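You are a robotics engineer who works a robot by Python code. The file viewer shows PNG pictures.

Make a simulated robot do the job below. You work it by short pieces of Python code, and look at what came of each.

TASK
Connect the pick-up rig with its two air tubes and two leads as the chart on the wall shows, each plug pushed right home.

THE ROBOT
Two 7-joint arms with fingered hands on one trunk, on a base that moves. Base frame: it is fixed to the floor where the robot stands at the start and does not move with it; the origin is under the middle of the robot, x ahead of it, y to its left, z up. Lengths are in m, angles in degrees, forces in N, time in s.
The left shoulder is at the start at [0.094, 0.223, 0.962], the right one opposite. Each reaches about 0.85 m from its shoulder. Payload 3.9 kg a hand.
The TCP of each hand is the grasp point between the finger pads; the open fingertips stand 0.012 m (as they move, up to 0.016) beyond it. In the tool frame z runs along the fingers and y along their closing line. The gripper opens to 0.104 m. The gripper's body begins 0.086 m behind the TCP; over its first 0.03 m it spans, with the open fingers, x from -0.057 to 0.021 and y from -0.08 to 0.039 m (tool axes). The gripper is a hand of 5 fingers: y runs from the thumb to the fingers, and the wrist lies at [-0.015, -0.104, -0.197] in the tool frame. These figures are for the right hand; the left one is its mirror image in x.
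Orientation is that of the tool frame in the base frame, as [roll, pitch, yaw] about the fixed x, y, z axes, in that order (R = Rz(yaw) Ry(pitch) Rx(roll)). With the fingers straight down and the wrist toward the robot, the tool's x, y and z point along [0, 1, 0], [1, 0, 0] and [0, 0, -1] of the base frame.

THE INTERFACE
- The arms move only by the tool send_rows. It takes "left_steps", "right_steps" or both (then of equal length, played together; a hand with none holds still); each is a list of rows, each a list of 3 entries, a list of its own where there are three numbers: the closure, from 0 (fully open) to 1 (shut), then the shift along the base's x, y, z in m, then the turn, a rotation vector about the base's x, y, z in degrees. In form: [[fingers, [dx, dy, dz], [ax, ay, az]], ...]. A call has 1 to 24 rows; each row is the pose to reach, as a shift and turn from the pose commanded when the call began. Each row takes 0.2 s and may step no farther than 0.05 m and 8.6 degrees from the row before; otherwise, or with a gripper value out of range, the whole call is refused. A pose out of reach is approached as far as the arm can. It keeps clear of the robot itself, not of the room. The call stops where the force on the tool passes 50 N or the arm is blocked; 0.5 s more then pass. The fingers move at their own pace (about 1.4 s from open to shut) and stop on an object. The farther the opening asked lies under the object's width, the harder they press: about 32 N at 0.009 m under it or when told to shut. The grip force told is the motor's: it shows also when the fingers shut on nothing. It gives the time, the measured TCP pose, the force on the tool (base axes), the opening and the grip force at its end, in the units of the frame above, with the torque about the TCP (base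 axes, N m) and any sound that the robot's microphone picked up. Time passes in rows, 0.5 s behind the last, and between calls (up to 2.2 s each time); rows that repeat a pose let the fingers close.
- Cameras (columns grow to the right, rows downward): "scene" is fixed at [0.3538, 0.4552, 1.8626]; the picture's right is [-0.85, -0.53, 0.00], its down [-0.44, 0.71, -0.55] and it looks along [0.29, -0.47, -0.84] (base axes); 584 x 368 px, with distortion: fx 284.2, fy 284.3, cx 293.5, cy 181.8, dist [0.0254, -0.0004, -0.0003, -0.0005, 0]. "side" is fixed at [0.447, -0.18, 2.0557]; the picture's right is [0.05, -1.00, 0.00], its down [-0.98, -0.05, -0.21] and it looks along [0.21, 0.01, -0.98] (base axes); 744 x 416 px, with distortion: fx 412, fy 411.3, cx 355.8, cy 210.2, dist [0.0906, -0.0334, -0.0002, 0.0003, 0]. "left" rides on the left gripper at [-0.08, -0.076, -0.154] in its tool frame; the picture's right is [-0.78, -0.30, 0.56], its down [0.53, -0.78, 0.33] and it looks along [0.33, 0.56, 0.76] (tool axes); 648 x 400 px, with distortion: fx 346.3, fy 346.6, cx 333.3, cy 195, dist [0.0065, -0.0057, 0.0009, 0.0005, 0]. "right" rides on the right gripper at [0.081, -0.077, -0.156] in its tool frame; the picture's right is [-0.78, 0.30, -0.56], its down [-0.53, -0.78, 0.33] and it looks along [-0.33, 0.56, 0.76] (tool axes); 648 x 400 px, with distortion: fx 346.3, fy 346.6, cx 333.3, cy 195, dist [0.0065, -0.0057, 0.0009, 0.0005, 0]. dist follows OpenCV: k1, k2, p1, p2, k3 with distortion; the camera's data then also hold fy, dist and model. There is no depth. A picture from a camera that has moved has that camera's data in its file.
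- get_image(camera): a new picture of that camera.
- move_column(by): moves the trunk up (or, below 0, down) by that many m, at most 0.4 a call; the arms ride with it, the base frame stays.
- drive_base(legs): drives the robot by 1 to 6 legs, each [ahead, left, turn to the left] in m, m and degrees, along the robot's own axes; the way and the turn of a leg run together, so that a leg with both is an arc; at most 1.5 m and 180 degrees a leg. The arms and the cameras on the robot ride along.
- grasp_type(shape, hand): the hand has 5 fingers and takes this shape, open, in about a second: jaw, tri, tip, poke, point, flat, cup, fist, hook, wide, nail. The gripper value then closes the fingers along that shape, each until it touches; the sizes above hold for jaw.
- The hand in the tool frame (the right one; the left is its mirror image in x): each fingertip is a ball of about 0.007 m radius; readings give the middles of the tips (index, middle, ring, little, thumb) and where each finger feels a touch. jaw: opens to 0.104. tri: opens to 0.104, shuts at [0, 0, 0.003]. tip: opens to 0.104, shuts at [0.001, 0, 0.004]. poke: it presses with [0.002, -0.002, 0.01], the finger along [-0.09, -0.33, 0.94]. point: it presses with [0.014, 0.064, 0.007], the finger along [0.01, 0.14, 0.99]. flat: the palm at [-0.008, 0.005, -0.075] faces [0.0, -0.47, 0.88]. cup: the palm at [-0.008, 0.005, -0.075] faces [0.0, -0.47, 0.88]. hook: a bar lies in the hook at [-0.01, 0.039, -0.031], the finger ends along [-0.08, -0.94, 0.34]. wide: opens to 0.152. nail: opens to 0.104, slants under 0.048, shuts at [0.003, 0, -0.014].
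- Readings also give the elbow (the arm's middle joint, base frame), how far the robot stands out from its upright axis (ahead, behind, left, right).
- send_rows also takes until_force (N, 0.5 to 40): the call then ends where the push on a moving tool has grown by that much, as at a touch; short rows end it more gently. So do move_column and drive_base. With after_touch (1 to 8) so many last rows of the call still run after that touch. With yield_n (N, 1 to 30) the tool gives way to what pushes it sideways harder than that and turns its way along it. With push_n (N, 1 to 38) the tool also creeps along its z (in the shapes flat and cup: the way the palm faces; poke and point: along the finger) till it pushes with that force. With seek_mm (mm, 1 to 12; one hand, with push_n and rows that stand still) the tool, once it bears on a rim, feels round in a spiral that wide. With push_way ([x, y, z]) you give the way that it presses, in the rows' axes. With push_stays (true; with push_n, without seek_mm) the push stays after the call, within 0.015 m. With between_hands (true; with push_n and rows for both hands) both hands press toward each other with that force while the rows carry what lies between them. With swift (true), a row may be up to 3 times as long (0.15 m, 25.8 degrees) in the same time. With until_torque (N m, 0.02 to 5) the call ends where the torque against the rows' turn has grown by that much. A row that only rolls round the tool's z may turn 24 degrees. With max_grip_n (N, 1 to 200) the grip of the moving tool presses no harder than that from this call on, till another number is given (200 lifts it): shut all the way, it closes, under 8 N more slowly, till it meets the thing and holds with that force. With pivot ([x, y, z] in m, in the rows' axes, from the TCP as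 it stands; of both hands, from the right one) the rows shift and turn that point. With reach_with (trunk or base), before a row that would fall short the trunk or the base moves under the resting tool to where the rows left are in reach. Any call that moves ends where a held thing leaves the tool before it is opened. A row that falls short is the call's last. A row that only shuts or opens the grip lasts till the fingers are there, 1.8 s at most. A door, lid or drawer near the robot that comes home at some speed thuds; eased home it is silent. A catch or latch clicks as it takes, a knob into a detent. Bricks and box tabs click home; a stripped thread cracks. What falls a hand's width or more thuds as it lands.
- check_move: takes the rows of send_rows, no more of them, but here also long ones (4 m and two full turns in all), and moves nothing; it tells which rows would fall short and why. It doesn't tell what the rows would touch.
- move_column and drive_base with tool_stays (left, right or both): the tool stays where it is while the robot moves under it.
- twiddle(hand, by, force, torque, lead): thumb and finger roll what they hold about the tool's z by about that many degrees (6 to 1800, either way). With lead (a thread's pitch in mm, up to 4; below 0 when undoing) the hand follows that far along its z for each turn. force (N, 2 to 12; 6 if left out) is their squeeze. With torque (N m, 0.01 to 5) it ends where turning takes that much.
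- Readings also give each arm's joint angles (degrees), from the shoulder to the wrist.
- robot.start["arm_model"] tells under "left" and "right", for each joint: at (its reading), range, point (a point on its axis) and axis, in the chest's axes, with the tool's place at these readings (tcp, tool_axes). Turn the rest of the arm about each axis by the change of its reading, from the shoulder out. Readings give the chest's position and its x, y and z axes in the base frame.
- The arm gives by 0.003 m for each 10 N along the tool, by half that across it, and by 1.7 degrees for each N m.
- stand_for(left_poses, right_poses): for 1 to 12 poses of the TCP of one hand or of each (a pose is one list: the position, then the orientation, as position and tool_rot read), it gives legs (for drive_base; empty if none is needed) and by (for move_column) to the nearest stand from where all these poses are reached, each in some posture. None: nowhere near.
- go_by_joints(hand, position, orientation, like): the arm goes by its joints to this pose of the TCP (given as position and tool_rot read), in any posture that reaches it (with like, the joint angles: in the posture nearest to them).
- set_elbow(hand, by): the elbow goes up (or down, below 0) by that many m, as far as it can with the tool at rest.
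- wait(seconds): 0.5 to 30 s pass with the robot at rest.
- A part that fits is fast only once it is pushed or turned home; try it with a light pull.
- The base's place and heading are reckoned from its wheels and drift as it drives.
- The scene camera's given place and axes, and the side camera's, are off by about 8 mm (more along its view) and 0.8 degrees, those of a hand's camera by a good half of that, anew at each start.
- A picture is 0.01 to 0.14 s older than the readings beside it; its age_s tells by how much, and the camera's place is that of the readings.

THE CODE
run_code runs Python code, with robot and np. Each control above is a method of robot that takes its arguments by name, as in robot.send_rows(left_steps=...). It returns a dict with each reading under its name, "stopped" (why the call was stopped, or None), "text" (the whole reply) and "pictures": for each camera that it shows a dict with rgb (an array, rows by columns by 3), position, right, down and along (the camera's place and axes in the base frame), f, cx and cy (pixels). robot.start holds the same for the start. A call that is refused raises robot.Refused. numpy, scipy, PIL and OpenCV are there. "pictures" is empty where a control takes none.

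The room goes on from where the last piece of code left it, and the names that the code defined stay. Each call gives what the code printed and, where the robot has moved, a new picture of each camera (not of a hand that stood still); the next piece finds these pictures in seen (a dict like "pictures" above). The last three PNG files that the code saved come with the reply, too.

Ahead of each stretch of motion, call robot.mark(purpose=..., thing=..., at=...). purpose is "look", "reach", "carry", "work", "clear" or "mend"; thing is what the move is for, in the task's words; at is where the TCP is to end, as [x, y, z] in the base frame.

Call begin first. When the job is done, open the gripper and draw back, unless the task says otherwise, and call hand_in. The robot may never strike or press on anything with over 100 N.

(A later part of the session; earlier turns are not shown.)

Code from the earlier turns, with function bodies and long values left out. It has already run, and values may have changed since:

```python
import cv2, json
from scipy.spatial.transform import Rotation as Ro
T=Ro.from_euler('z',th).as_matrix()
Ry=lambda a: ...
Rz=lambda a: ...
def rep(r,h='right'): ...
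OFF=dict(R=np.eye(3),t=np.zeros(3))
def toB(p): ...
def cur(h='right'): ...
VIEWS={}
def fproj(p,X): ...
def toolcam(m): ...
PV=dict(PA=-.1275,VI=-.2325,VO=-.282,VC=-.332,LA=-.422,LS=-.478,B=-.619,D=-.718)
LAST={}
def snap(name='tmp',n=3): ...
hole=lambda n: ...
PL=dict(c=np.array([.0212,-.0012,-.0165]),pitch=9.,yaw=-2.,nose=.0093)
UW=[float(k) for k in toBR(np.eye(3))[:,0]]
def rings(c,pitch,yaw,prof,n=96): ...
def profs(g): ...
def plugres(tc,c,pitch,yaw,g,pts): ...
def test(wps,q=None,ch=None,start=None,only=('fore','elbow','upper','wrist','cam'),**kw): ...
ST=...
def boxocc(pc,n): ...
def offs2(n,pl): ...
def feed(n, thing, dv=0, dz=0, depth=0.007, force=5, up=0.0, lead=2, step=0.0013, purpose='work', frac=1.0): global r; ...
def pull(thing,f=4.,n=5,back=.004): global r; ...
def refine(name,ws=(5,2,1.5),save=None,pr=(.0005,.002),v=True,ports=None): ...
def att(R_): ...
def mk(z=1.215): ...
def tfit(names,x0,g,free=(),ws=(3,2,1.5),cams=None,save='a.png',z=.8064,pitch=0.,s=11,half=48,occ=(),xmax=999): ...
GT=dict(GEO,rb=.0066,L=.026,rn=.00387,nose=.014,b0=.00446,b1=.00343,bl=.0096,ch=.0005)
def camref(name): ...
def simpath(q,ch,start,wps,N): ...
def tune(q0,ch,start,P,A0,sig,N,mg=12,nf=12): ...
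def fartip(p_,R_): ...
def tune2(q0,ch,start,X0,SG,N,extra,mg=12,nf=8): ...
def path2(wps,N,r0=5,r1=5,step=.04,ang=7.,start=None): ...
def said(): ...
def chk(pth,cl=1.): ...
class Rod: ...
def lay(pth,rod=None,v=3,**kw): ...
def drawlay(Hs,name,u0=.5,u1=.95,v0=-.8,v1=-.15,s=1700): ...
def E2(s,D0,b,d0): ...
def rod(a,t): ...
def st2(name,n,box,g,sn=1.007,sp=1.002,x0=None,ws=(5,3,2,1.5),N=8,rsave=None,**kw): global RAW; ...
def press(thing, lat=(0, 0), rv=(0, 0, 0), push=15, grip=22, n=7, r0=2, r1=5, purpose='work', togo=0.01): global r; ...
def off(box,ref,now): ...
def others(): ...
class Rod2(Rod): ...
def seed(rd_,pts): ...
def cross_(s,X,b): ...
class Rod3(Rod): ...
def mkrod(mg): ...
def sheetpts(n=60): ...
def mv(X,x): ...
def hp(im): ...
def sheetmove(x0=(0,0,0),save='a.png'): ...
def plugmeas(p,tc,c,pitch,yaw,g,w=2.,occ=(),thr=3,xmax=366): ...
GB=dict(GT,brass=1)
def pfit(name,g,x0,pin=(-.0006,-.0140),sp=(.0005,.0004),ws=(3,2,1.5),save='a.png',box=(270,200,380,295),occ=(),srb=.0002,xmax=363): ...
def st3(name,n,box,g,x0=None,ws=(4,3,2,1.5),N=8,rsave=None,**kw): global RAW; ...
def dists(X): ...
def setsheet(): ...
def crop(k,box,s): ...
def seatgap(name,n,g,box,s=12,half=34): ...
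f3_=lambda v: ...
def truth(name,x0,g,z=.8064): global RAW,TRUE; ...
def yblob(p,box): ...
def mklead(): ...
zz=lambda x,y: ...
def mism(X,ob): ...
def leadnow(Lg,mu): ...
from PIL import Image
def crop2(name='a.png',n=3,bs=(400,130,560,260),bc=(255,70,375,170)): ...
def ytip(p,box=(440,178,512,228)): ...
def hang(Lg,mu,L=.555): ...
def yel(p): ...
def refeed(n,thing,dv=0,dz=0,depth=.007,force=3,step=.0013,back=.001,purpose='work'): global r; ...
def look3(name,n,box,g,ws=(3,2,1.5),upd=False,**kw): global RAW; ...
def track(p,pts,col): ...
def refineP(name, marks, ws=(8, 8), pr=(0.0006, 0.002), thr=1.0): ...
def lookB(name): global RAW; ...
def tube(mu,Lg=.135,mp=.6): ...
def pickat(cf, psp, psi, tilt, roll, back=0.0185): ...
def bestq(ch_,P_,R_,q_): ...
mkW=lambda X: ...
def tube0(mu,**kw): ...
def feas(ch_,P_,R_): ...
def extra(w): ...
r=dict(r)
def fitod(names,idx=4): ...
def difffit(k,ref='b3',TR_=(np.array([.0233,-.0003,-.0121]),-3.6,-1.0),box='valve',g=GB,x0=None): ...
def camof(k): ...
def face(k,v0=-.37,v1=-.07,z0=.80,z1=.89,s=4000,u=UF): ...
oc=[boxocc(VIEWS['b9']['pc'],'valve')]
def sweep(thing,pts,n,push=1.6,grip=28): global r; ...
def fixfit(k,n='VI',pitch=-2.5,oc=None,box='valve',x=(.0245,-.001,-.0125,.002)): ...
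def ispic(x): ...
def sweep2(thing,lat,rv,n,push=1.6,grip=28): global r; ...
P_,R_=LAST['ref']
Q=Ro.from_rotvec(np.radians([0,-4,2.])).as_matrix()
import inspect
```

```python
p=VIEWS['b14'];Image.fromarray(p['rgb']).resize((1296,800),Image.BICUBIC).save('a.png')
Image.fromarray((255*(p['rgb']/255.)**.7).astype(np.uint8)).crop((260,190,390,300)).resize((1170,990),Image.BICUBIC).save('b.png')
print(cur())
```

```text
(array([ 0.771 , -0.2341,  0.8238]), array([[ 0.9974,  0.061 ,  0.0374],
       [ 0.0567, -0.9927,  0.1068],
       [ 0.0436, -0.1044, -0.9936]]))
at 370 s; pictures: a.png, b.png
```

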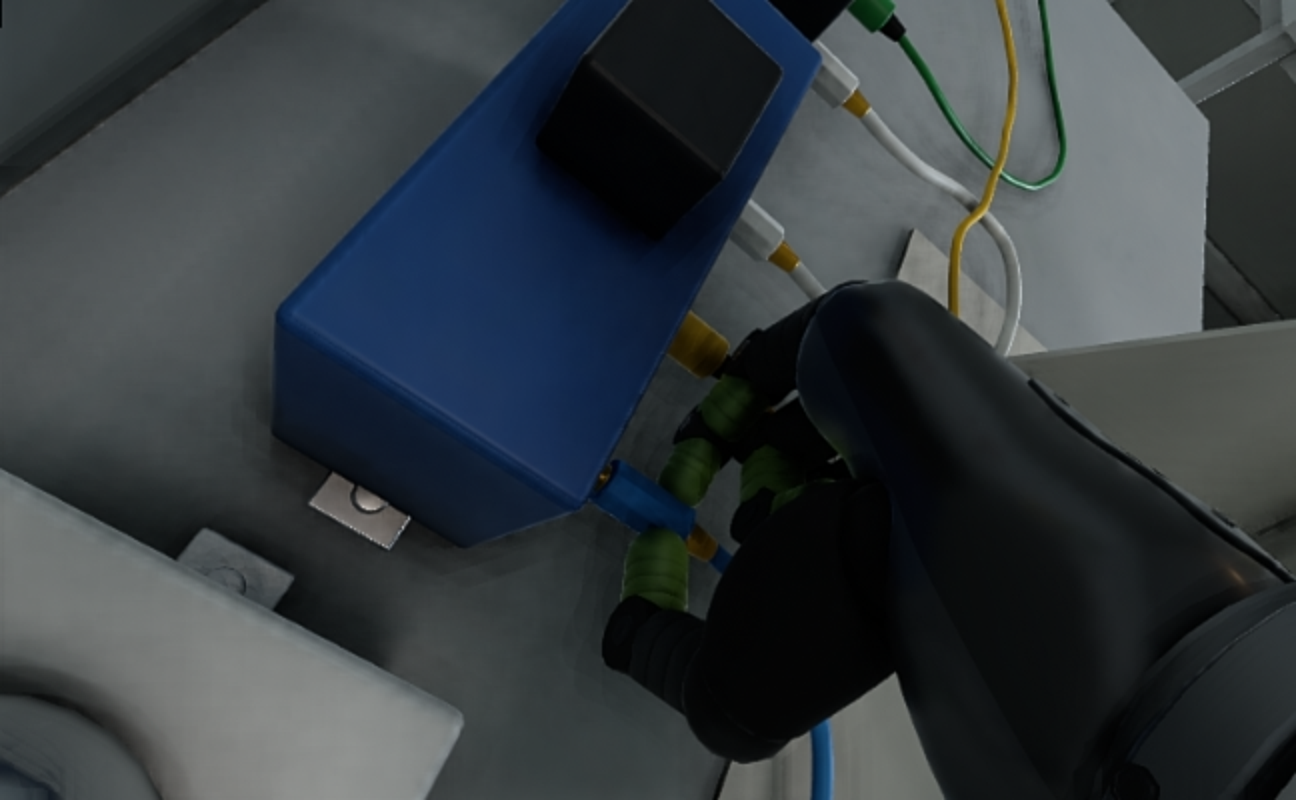

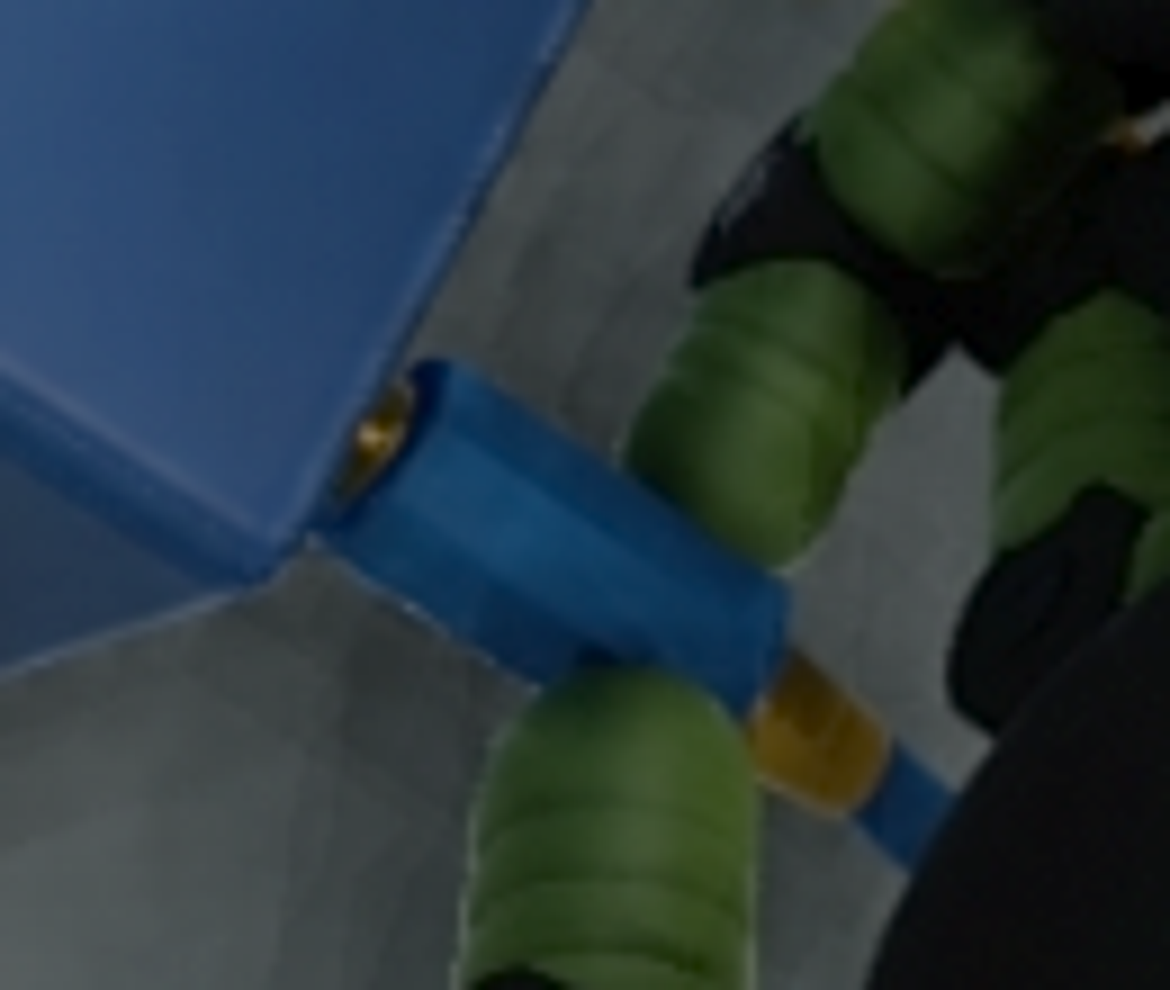

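```python
sweep2('blue tube',lat=(.0003,.0008),rv=(0,-4,2.0),n=8)
look3('b15','VI','valve',GB)
o15=fixfit('b15',oc=oc)
```

```text
rows 2 q [  47.  102. -124.  125. -138.   61.   24.] el [ 0.8  -0.27  1.3 ] (0.021, 'wrist', 'sheet') (0.018, 'hand', 'valve') miss 0.000
t 372.1 stopped None | pos [0.7851, -0.1771, 0.825] T [ 0.772  -0.2274  0.825 ] rot [-174.1, -6.1, 9.0] F [-1.0, -0.1, 0.7] w 0.0072 28.0 q [48.4, 102.3, -124.7, 124.8, -137.5, 60.3, 23.6] el [0.8125, -0.2105, 1.3008] chest [0.292, -0.0505, 1.2724]
    right_touch : [[0.0043, 0.0045, -0.0128], None, None, None, [0.0031, -0.0072, -0.0136]]
    right joints allow a turn about the tool's z of : [190.0, -20.0]
   F table [-1.  -0.   0.7] moved [1.3 2.  1.2]
    []
b15 TCP [ 0.771  -0.2326  0.8257] vs readings [-1.4 -0.3  0.7] sd [0.1 0.1 0.2] rot [-0.04 -0.09  0.07] [('p001', 17, -0.0), ('v010', 13, 0.5), ('v101', 34, 0.2), ('v111', 16, 0.1), ('v201', 20, 0.7), ('v211', 20, 0.0)] {}
b15 c [ 0.0245 -0.0006 -0.0134] pitch -0.4(0.9) yaw 2.8 rb 0.00658 at pinch [ 0.0033 -0.0016 -0.0136] tip [ 0.0385  0.0001 -0.0133] rms 0.32
   nose-hole mm [0.5 1.6 3.5] pinch [-34.7   0.1   0.1] plug up 5.5 left 2.4
   nose-hole mm [0.8 1.1 2.2] pinch [-34.6  -0.1  -0.2] plug up 3.8 left 2.0
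b15 [ 0.0249  0.0003 -0.0127  0.0046]   nose-hole mm [1.2 0.5 2.2] pinch [-34.7   0.    0.2] plug up 3.2 left 0.8
at 372 s; pictures: scene, right, side, a.png
```

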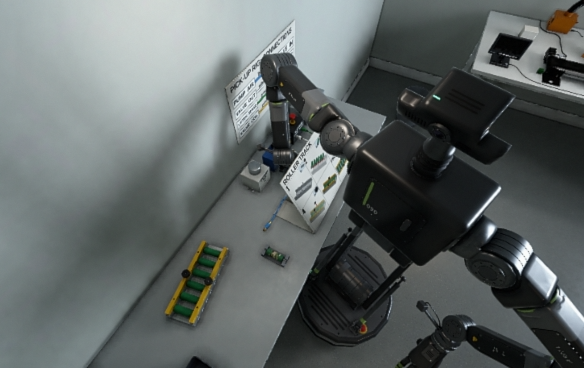

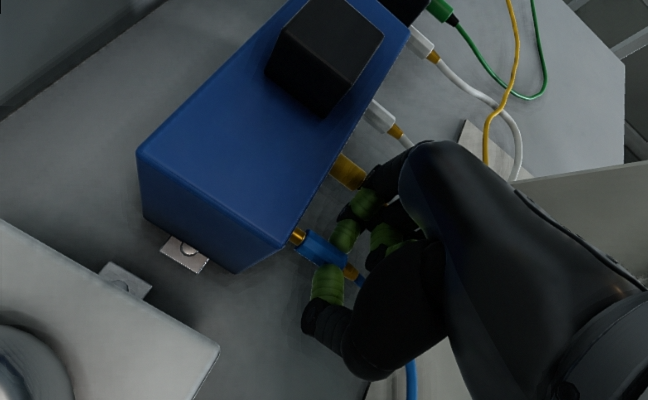

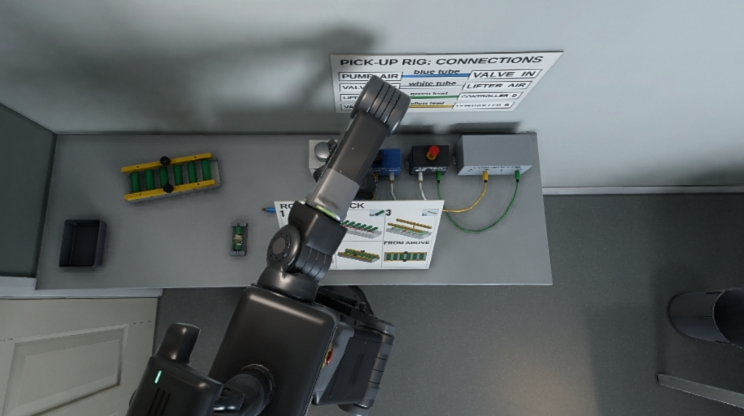

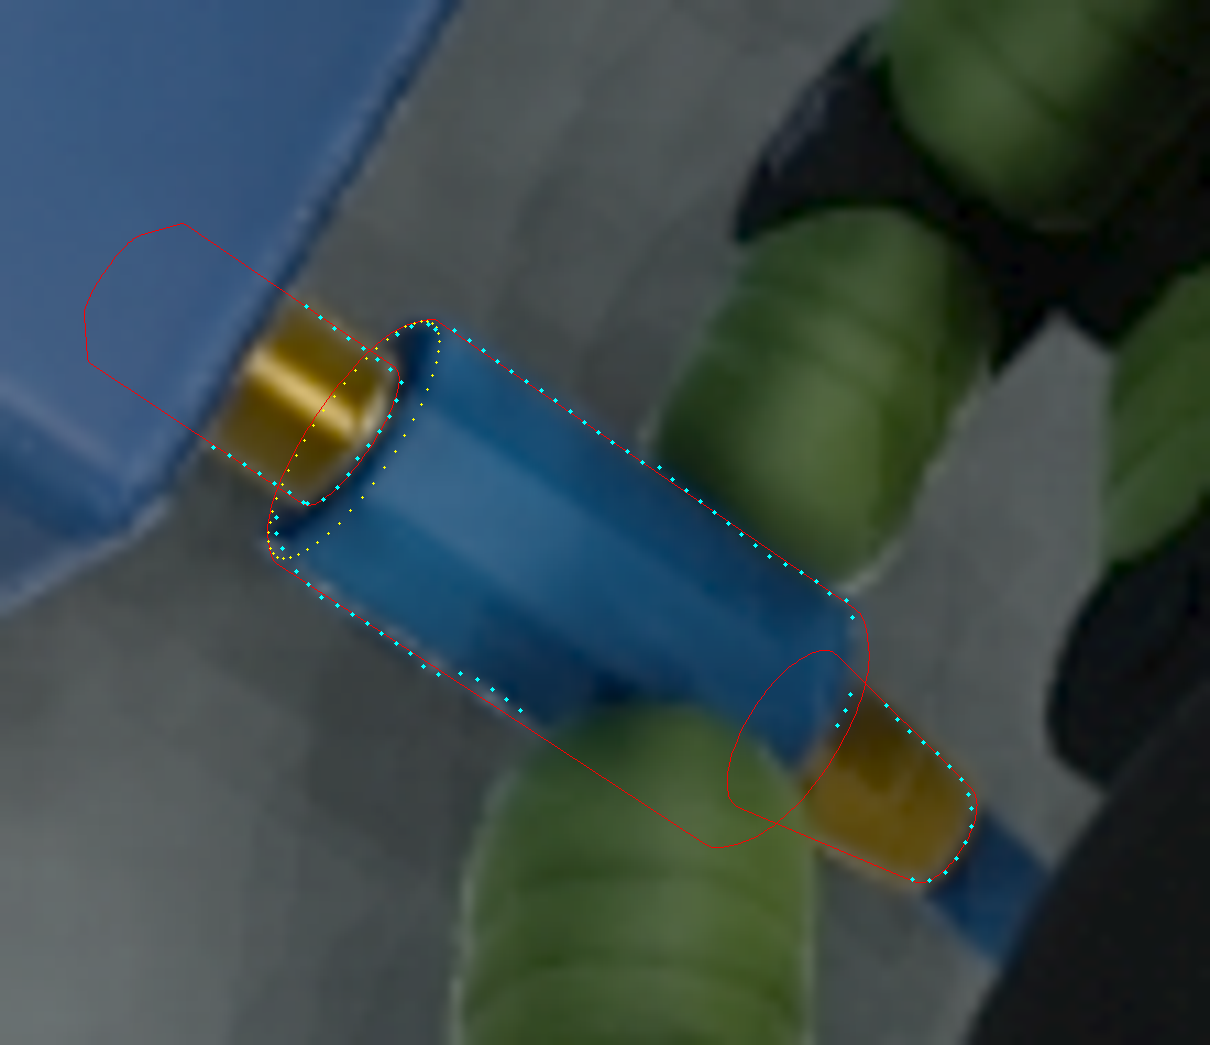

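```python
print(GB);print(GW);print([k for k in VIEWS])
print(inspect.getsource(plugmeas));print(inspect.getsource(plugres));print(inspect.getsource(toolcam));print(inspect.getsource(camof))
Image.fromarray(face('p3',s=5000)).save('a.png')
```

```text
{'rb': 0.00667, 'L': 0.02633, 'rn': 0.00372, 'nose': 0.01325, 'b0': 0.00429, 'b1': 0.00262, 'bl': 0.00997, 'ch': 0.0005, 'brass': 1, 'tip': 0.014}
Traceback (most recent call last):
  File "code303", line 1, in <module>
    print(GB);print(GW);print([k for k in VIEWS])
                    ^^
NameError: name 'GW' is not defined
at 372 s; pictures: none, as the robot has not moved
```

```python
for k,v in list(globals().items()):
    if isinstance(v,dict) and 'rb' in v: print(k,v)
print([k for k in VIEWS])
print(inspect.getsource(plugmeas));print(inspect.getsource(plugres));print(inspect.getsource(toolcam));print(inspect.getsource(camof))
Image.fromarray(face('p3',s=5000)).save('a.png')
```

```text
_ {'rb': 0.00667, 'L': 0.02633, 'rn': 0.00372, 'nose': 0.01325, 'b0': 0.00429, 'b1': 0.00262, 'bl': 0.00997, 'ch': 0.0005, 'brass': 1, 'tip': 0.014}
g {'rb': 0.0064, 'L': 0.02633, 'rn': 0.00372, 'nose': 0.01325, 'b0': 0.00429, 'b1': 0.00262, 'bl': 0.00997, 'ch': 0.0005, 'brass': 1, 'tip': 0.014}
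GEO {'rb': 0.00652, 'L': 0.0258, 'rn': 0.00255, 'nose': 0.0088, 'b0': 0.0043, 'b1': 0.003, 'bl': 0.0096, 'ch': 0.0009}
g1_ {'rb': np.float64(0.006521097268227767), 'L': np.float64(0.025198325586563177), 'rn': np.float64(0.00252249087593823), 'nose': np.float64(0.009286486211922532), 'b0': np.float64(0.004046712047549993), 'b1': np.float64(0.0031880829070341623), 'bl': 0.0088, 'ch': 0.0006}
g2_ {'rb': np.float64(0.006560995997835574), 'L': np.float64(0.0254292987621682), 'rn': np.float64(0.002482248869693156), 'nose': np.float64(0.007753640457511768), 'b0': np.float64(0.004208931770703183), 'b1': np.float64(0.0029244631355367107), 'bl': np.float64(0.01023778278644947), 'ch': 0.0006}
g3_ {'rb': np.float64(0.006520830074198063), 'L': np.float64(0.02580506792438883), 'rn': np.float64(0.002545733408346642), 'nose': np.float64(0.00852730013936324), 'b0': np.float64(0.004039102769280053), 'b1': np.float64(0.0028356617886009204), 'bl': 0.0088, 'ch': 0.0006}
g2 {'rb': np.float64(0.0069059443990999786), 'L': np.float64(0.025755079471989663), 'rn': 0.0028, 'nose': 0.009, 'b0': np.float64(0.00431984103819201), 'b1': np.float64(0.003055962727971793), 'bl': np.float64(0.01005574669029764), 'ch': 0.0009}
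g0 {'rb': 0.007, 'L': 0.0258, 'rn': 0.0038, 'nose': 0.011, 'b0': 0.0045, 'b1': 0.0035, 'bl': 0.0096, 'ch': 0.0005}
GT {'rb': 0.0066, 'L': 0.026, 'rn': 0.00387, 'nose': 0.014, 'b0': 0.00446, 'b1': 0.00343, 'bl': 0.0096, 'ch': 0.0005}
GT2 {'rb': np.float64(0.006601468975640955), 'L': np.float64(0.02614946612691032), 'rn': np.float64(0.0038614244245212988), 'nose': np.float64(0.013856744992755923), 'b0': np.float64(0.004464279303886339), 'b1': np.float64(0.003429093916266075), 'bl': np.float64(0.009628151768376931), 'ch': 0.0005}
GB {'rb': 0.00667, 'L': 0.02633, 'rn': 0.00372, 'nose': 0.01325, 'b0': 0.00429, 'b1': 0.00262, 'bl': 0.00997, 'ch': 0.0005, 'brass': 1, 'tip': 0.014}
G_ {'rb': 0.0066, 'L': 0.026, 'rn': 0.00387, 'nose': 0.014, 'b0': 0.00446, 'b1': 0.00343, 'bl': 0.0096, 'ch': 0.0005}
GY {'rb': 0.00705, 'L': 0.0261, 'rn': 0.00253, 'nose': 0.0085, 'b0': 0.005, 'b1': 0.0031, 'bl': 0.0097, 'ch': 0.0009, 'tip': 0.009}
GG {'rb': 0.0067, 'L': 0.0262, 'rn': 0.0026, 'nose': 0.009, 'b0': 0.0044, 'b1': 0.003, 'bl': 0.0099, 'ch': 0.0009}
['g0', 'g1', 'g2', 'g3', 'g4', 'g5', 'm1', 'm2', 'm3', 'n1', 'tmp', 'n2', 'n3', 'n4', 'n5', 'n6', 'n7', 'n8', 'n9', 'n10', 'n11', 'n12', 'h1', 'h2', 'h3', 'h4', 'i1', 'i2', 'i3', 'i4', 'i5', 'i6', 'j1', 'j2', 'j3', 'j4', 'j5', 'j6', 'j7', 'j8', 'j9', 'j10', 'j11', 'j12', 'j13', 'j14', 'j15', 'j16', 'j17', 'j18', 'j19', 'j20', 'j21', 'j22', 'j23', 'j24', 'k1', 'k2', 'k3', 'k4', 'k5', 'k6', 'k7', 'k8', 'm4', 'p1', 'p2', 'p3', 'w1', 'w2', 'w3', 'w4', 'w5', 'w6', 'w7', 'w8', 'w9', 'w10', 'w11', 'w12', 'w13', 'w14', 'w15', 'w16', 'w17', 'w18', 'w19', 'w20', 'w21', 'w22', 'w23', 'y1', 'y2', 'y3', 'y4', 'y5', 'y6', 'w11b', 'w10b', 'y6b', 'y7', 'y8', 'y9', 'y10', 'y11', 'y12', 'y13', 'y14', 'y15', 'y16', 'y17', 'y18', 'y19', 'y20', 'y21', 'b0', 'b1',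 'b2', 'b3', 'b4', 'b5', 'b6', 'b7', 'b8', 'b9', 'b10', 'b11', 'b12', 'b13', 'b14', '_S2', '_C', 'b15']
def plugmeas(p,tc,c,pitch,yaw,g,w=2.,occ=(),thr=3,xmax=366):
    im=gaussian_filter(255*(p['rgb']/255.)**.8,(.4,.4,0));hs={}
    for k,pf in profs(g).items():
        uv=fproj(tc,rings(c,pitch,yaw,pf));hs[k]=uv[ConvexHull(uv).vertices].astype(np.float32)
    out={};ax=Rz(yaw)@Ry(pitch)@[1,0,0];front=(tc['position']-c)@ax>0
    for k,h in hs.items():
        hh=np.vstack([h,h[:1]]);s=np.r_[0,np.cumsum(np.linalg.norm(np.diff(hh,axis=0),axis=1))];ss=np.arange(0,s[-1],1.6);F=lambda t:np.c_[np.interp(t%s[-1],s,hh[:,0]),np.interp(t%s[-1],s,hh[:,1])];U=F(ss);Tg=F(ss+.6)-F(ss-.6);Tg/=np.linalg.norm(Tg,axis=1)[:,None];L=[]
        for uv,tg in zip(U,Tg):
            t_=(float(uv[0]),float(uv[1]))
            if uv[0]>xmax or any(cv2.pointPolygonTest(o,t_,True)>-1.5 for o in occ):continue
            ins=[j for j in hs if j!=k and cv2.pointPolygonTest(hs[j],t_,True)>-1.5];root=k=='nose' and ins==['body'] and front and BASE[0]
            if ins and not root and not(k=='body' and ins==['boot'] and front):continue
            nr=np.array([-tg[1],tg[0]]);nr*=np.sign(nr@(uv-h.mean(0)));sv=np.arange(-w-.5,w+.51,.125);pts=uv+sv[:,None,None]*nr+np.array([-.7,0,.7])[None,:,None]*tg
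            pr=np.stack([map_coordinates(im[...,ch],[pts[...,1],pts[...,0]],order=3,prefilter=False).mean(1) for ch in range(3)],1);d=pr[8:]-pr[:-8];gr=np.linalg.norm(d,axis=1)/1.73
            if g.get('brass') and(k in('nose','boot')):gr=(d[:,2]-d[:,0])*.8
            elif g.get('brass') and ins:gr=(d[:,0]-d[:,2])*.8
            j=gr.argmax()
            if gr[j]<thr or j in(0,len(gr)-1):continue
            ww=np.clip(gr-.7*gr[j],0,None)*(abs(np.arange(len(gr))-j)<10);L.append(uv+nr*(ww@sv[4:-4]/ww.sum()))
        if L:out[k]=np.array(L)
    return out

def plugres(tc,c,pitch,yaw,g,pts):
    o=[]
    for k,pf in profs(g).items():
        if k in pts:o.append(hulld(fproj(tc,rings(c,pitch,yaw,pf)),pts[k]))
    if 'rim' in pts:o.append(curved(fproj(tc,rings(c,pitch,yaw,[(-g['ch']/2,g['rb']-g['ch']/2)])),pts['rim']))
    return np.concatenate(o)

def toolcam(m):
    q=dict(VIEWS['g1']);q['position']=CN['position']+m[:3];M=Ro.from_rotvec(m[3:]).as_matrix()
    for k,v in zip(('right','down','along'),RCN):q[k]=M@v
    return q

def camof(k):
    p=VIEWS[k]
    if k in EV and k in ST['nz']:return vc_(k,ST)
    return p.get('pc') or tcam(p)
at 372 s; pictures: a.png
```

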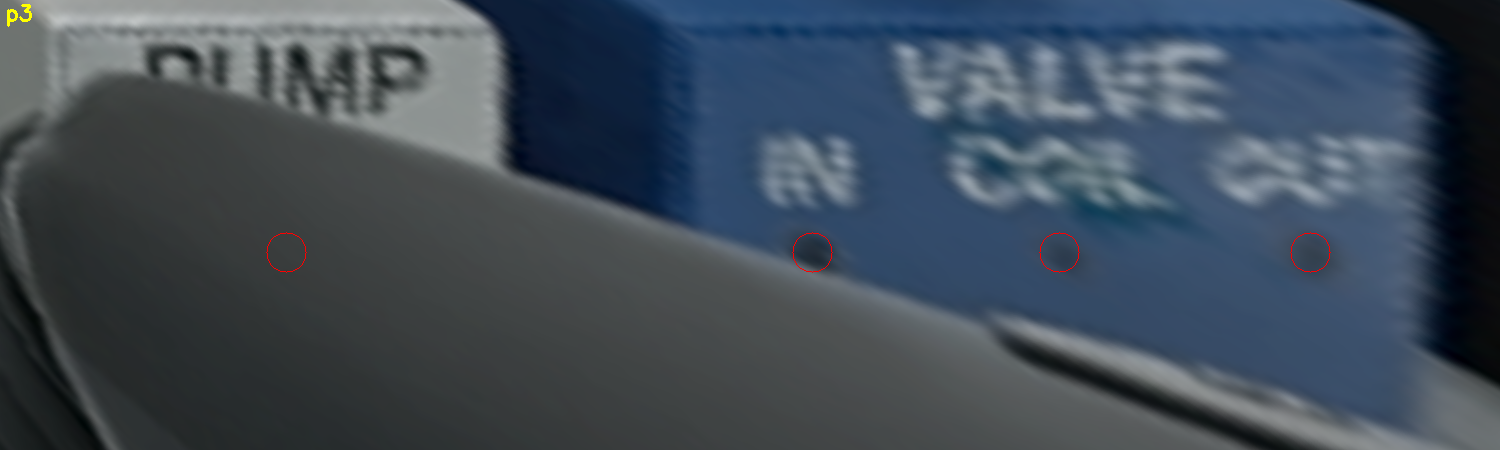

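```python
print(ST['bx'],ST['bz'],PV)
import io,contextlib
def quiet(fn,*a,**k):
    with contextlib.redirect_stdout(io.StringIO()): return fn(*a,**k)
ref0=LAST['ref']
for k in [x for x in VIEWS if x[0] in 'wb' and 'ref' in VIEWS[x]]:
    p=VIEWS[k];P_,R_=p['ref'];g_=GT if k[0]=='w' else GB
    n_=min(PV,key=lambda n:abs(PV[n]-P_[1]))
    if abs(PV[n_]-P_[1])>.01 or P_[0]<.74: continue
    box_={'V':'valve','L':'lifter'}[n_[0]]
    try:
        o=quiet(pfit,k,g_,np.r_[.0245,-.001,-.013,-2,0],occ=[boxocc(p['pc'],box_)],ws=(5,3,2,1.5),save=None)
    except Exception as e: print(k,'err',e);continue
    ax=Rz(o['yaw'])@Ry(o['pitch'])@[1,0,0];tip=P_+R_@(o['c']+ax*.014);d=(tip-hole(n_))*1000;a_=R_@ax
    cam=p['pc']['position'];ray=tip-cam;sl=ray[1]/ray[2]
    print(k,n_,'t',round(p['r']['time'],0) if 'time' in p['r'] else '', 'd',d.round(1),'perp %.1f'%((d[1]-sl*d[2])/np.hypot(1,sl)),'sl %.2f'%sl,'up %.1f left %.1f'%(np.degrees(np.arcsin(a_[2])),np.degrees(np.arctan2(a_[1],a_[0]))),'F',(T@OFF['R'].T).T.dot(p['r']['right_force']).round(1),'c',(o['c']*1000).round(1),'pitch %.1f'%o['pitch'])
LAST['ref']=ref0
```

```text
{'pump': [np.float64(0.8072614347059982), np.float64(0.8966056226798939), np.float64(-0.17201485181125423), np.float64(-0.08252943953312644)], 'valve': [np.float64(0.8072614347059982), np.float64(0.8665229624974697), np.float64(-0.3573155185189599), np.float64(-0.20736303679136606)], 'lifter': [np.float64(0.8072614347059982), np.float64(0.8761038610734155), np.float64(-0.5016483990153473), np.float64(-0.39222656966433883)], 'ctrl': [np.float64(0.8072614347059982), np.float64(0.9062342592907281), np.float64(-0.7390255279189587), np.float64(-0.5416416986932178)]} [0.7996 0.8843] {'PA': -0.1272, 'VI': -0.2324, 'VO': -0.3321, 'VC': -0.282, 'LA': -0.4192, 'LS': -0.4748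, 'B': -0.617, 'D': -0.7119, 'A': -0.5694, 'Cc': -0.6646}
w8 VO t 195.0 d [-3.4  0.7 31.6] perp -9.9 sl 0.35 up 20.6 left 2.8 F [-0.4  0.1  0.1] c [ 23.3  -3.  -21.1] pitch 20.0
w9 VO t 200.0 d [ -7.6  13.4 -27.2] perp 23.0 sl 0.43 up 8.0 left 13.4 F [1.  0.  1.3] c [ 23.6  -5.9 -15.6] pitch 4.7
w10 VO t 203.0 d [-10.   -1.8   1.7] perp -2.2 sl 0.23 up 9.9 left -0.8 F [ 0.7 -0.4 -0.1] c [ 23.7  -5.5 -18.2] pitch 11.5
w11 VO t 205.0 d [ 3.8 -0.6  1.6] perp -0.9 sl 0.26 up 5.6 left -0.7 F [-2.1  1.2  0. ] c [ 24.   -4.5 -16.6] pitch 7.4
w12 VO t 207.0 d [ 9.6 -0.   3.2] perp -0.9 sl 0.27 up 5.8 left 1.0 F [-13.2  -2.6   0. ] c [ 22.5  -3.5 -16.2] pitch 6.2
w13 VO t 208.0 d [  9.4  -5.7 -18.7] perp -0.5 sl 0.28 up -31.9 left -10.8 F [-17.8   0.8   1.5] c [20.8  2.1 -4.1] pitch -29.4
w14 VO t 210.0 d [13.1 -1.2  2.2] perp -1.8 sl 0.28 up 4.2 left -2.6 F [6.8 1.5 0.8] c [ 25.3  -2.6 -15.8] pitch 4.8
w18 LA t 225.0 d [-11.3  -5.2   1.4] perp -5.3 sl 0.35 up 2.4 left -8.6 F [-0.1 -0.4  0.3] c [ 24.   -0.3 -14.7] pitch 2.2
w19 LA t 229.0 d [-7.6  2.8  2.6] perp 1.6 sl 0.41 up 4.8 left 5.6 F [-0.6  0.3  0.4] c [ 23.3  -1.6 -15.2] pitch 3.7
w20 LA t 231.0 d [4.1 1.  2.8] perp -0.1 sl 0.40 up 4.2 left 2.7 F [ 0.1 -0.9  0. ] c [ 23.2  -1.5 -15.6] pitch 4.5
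w21 LA t 233.0 d [16.3  4.2 -2.4] perp 4.8 sl 0.37 up -3.8 left 6.6 F [-15.2  -1.9  -0.1] c [ 24.3  -2.9 -12.6] pitch -3.7
w22 LA t 234.0 d [13.   1.4  2.3] perp 0.4 sl 0.40 up 2.6 left 2.2 F [ 7.8  0.8 -1.7] c [ 24.3  -0.7 -15.2] pitch 2.5
w11b VO t 205.0 d [ 3.9 -0.7  1.3] perp -1.0 sl 0.26 up 5.5 left -0.7 F [-2.1  1.2  0. ] c [ 24.   -4.5 -16.6] pitch 7.4
w10b VO t 203.0 d [-10.   -1.8   1.7] perp -2.2 sl 0.23 up 9.9 left -0.8 F [ 0.7 -0.4 -0.1] c [ 23.7  -5.5 -18.2] pitch 11.5
b6 VI t 360.0 d [-9.7  4.4 -0.2] perp 4.2 sl 0.38 up 0.7 left 4.9 F [ 0.8  0.4 -0.7] c [ 24.7  -1.7 -13.9] pitch 0.4
b7 VI t 361.0 d [-4.7 -1.4 -0.2] perp -1.2 sl 0.37 up 0.1 left -0.0 F [ 0.3 -0.4 -0.5] c [ 24.6  -1.6 -14. ] pitch 0.9
b8 VI t 362.0 d [ 1.5 -1.3 -2.4] perp -0.4 sl 0.36 up -5.3 left -2.3 F [-2.5 -0.3 -1. ] c [ 24.6  -0.8 -12. ] pitch -4.8
b9 VI t 364.0 d [ 1.4 -1.4 -3.2] perp -0.2 sl 0.36 up -4.8 left -2.5 F [-5.1 -0.7  0.1] c [ 24.5  -0.7 -12.3] pitch -4.1
b10 VI t 364.0 d [ 1.4 -0.7 -3.4] perp 0.5 sl 0.36 up -3.9 left -1.7 F [-3.2 -0.3 -0.1] c [ 24.4  -0.4 -11.5] pitch -6.2
b11 VI t 365.0 d [-5.2  1.1  1.9] perp 0.4 sl 0.35 up 1.2 left 1.5 F [ 1.   0.2 -0.3] c [ 24.1  -1.8 -13.2] pitch -1.4
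b12 VI t 367.0 d [ 1.3 -2.3 -1.4] perp -1.7 sl 0.36 up -4.1 left -4.0 F [-2.   0.   0.4] c [ 24.8   0.  -11.3] pitch -6.1
b13 VI t 368.0 d [0.8 0.6 2.6] perp -0.3 sl 0.38 up 2.0 left 0.6 F [-2.2 -1.2  0.1] c [ 24.5  -0.6 -13.5] pitch -0.2
b14 VI t 370.0 d [0.6 0.3 0.8] perp -0.0 sl 0.39 up 2.4 left 0.8 F [-1.4  0.4  0.6] c [ 24.5  -0.5 -13.7] pitch 0.1
b15 VI t 372.0 d [0.5 1.6 3.5] perp 0.2 sl 0.39 up 5.5 left 2.4 F [-1.  -0.   0.7] c [ 24.5  -0.5 -13.4] pitch -0.4
at 372 s; pictures: none, as the robot has not moved
```

```python
def tile(k,n_,box=(275,205,365,290),s=6,rr=.004):
    p=VIEWS[k];im=np.array(Image.fromarray((255*(p['rgb']/255.)**.6).astype(np.uint8)).crop(box).resize(((box[2]-box[0])*s,(box[3]-box[1])*s),Image.BICUBIC))
    pc=p['pc'];f_=lambda P:((fproj(pc,P)+.5-box[:2])*s).round().astype(np.int32)
    a=np.linspace(0,2*np.pi,40);ring=hole(n_)+np.c_[0*a,np.cos(a),np.sin(a)]*rr;cv2.polylines(im,[f_(ring)],True,(255,0,0),1)
    ray=hole(n_)-pc['position'];nn=np.cross(ray,[1,0,0]);nn/=np.linalg.norm(nn)
    for sg in(-1,1):cv2.polylines(im,[f_(np.array([hole(n_)+sg*nn*rr,hole(n_)+sg*nn*rr-[.02,0,0]]))],False,(255,0,0),1)
    cv2.putText(im,k,(5,20),0,.7,(255,255,0),2);return im
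A=[tile(k,'VI') for k in('b8','b9','b10','b11','b12','b13','b14','b15')]+[tile('w11','VO')]
Image.fromarray(np.vstack([np.hstack(A[i:i+3]) for i in(0,3,6)])).save('a.png')
Image.fromarray(np.hstack([tile('w20','LA',s=8),tile('w11','VO',s=8)])).save('b.png')
```

```text
at 372 s; pictures: a.png, b.png
```

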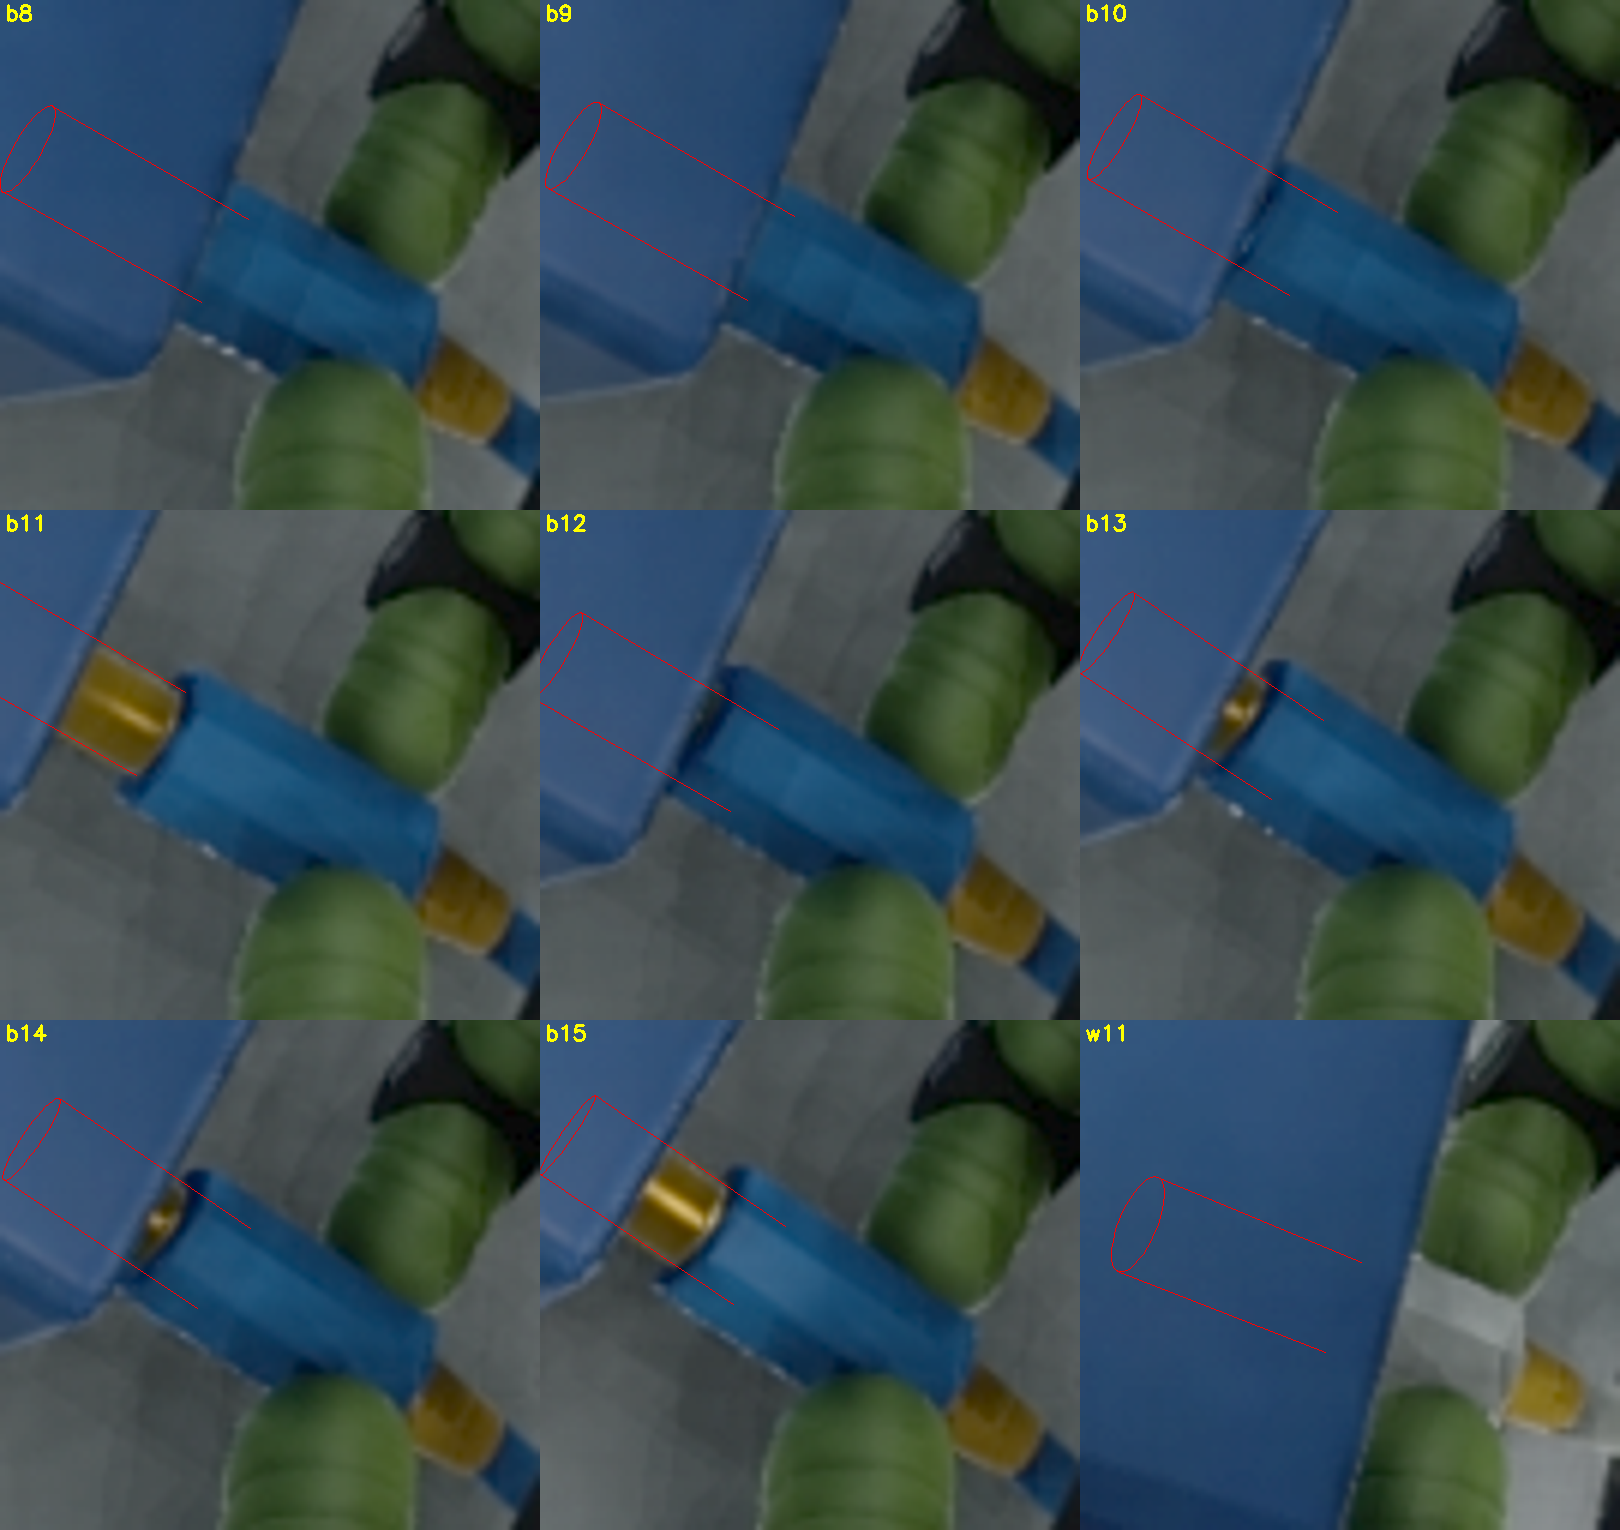

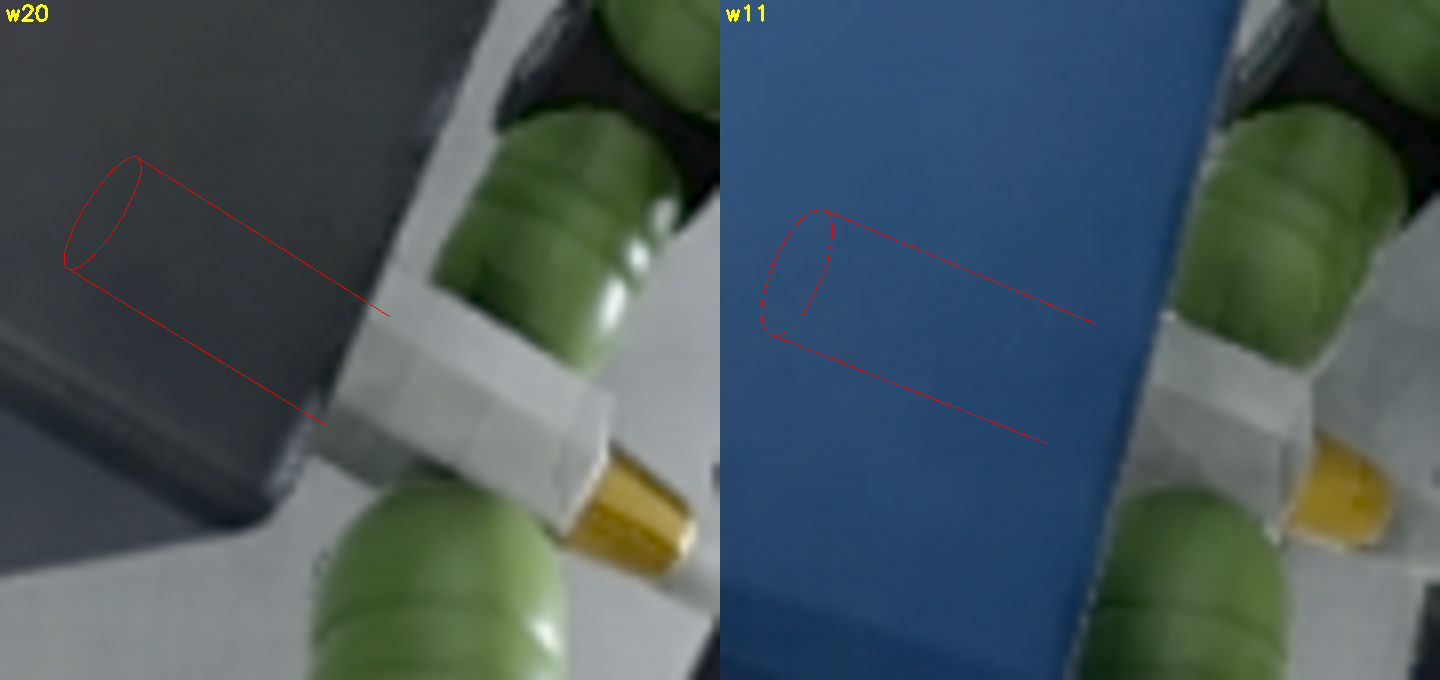

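```python
def crop(k,box=(265,195,365,285),s=8,gam=.6):
    p=VIEWS[k];im=np.array(Image.fromarray((255*(p['rgb']/255.)**gam).astype(np.uint8)).crop(box).resize(((box[2]-box[0])*s,(box[3]-box[1])*s),Image.BICUBIC));cv2.putText(im,k,(5,20),0,.7,(255,255,0),2);return im
Image.fromarray(np.vstack([np.hstack([crop('b3'),crop('b4')]),np.hstack([crop('b5'),crop('b6')])])).save('a.png')
Image.fromarray(np.hstack([crop('b7'),crop('b15')])).save('b.png')
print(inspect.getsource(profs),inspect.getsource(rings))
for k in 'b8 b9 b10 b11 b12 b13 b14 b15'.split():
    P_,R_=VIEWS[k]['ref'];ax=Rz(2.8)@Ry(-.4)@[1,0,0];tip=P_+R_@(np.array([.0245,-.0006,-.0134])+ax*.014);ray=tip-VIEWS[k]['pc']['position']
    print(k,((tip-hole('VI'))*1000).round(1),att(R_),'slope',(ray[:2]/ray[2]).round(2),'torque',(T@OFF['R'].T).T.dot(VIEWS[k]['r']['right_torque']).round(3),(T@OFF['R'].T).T.dot(VIEWS[k]['r']['right_force']).round(1))
```

```text
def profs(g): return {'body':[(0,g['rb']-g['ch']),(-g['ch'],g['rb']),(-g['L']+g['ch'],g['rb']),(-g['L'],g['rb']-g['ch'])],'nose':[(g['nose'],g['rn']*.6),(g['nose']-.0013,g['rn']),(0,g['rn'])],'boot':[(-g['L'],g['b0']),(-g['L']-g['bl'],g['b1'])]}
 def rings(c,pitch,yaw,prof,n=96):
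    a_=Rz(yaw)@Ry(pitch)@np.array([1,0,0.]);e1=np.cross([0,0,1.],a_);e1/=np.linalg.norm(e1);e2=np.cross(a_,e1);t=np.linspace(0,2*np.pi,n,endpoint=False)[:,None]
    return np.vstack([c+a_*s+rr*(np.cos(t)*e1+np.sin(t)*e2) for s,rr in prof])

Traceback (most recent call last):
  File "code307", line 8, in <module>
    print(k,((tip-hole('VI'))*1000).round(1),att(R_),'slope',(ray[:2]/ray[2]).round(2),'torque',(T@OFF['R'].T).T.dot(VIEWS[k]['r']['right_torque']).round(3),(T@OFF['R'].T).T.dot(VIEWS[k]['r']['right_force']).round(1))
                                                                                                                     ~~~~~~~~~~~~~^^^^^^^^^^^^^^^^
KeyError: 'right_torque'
at 372 s; pictures: a.png, b.png
```

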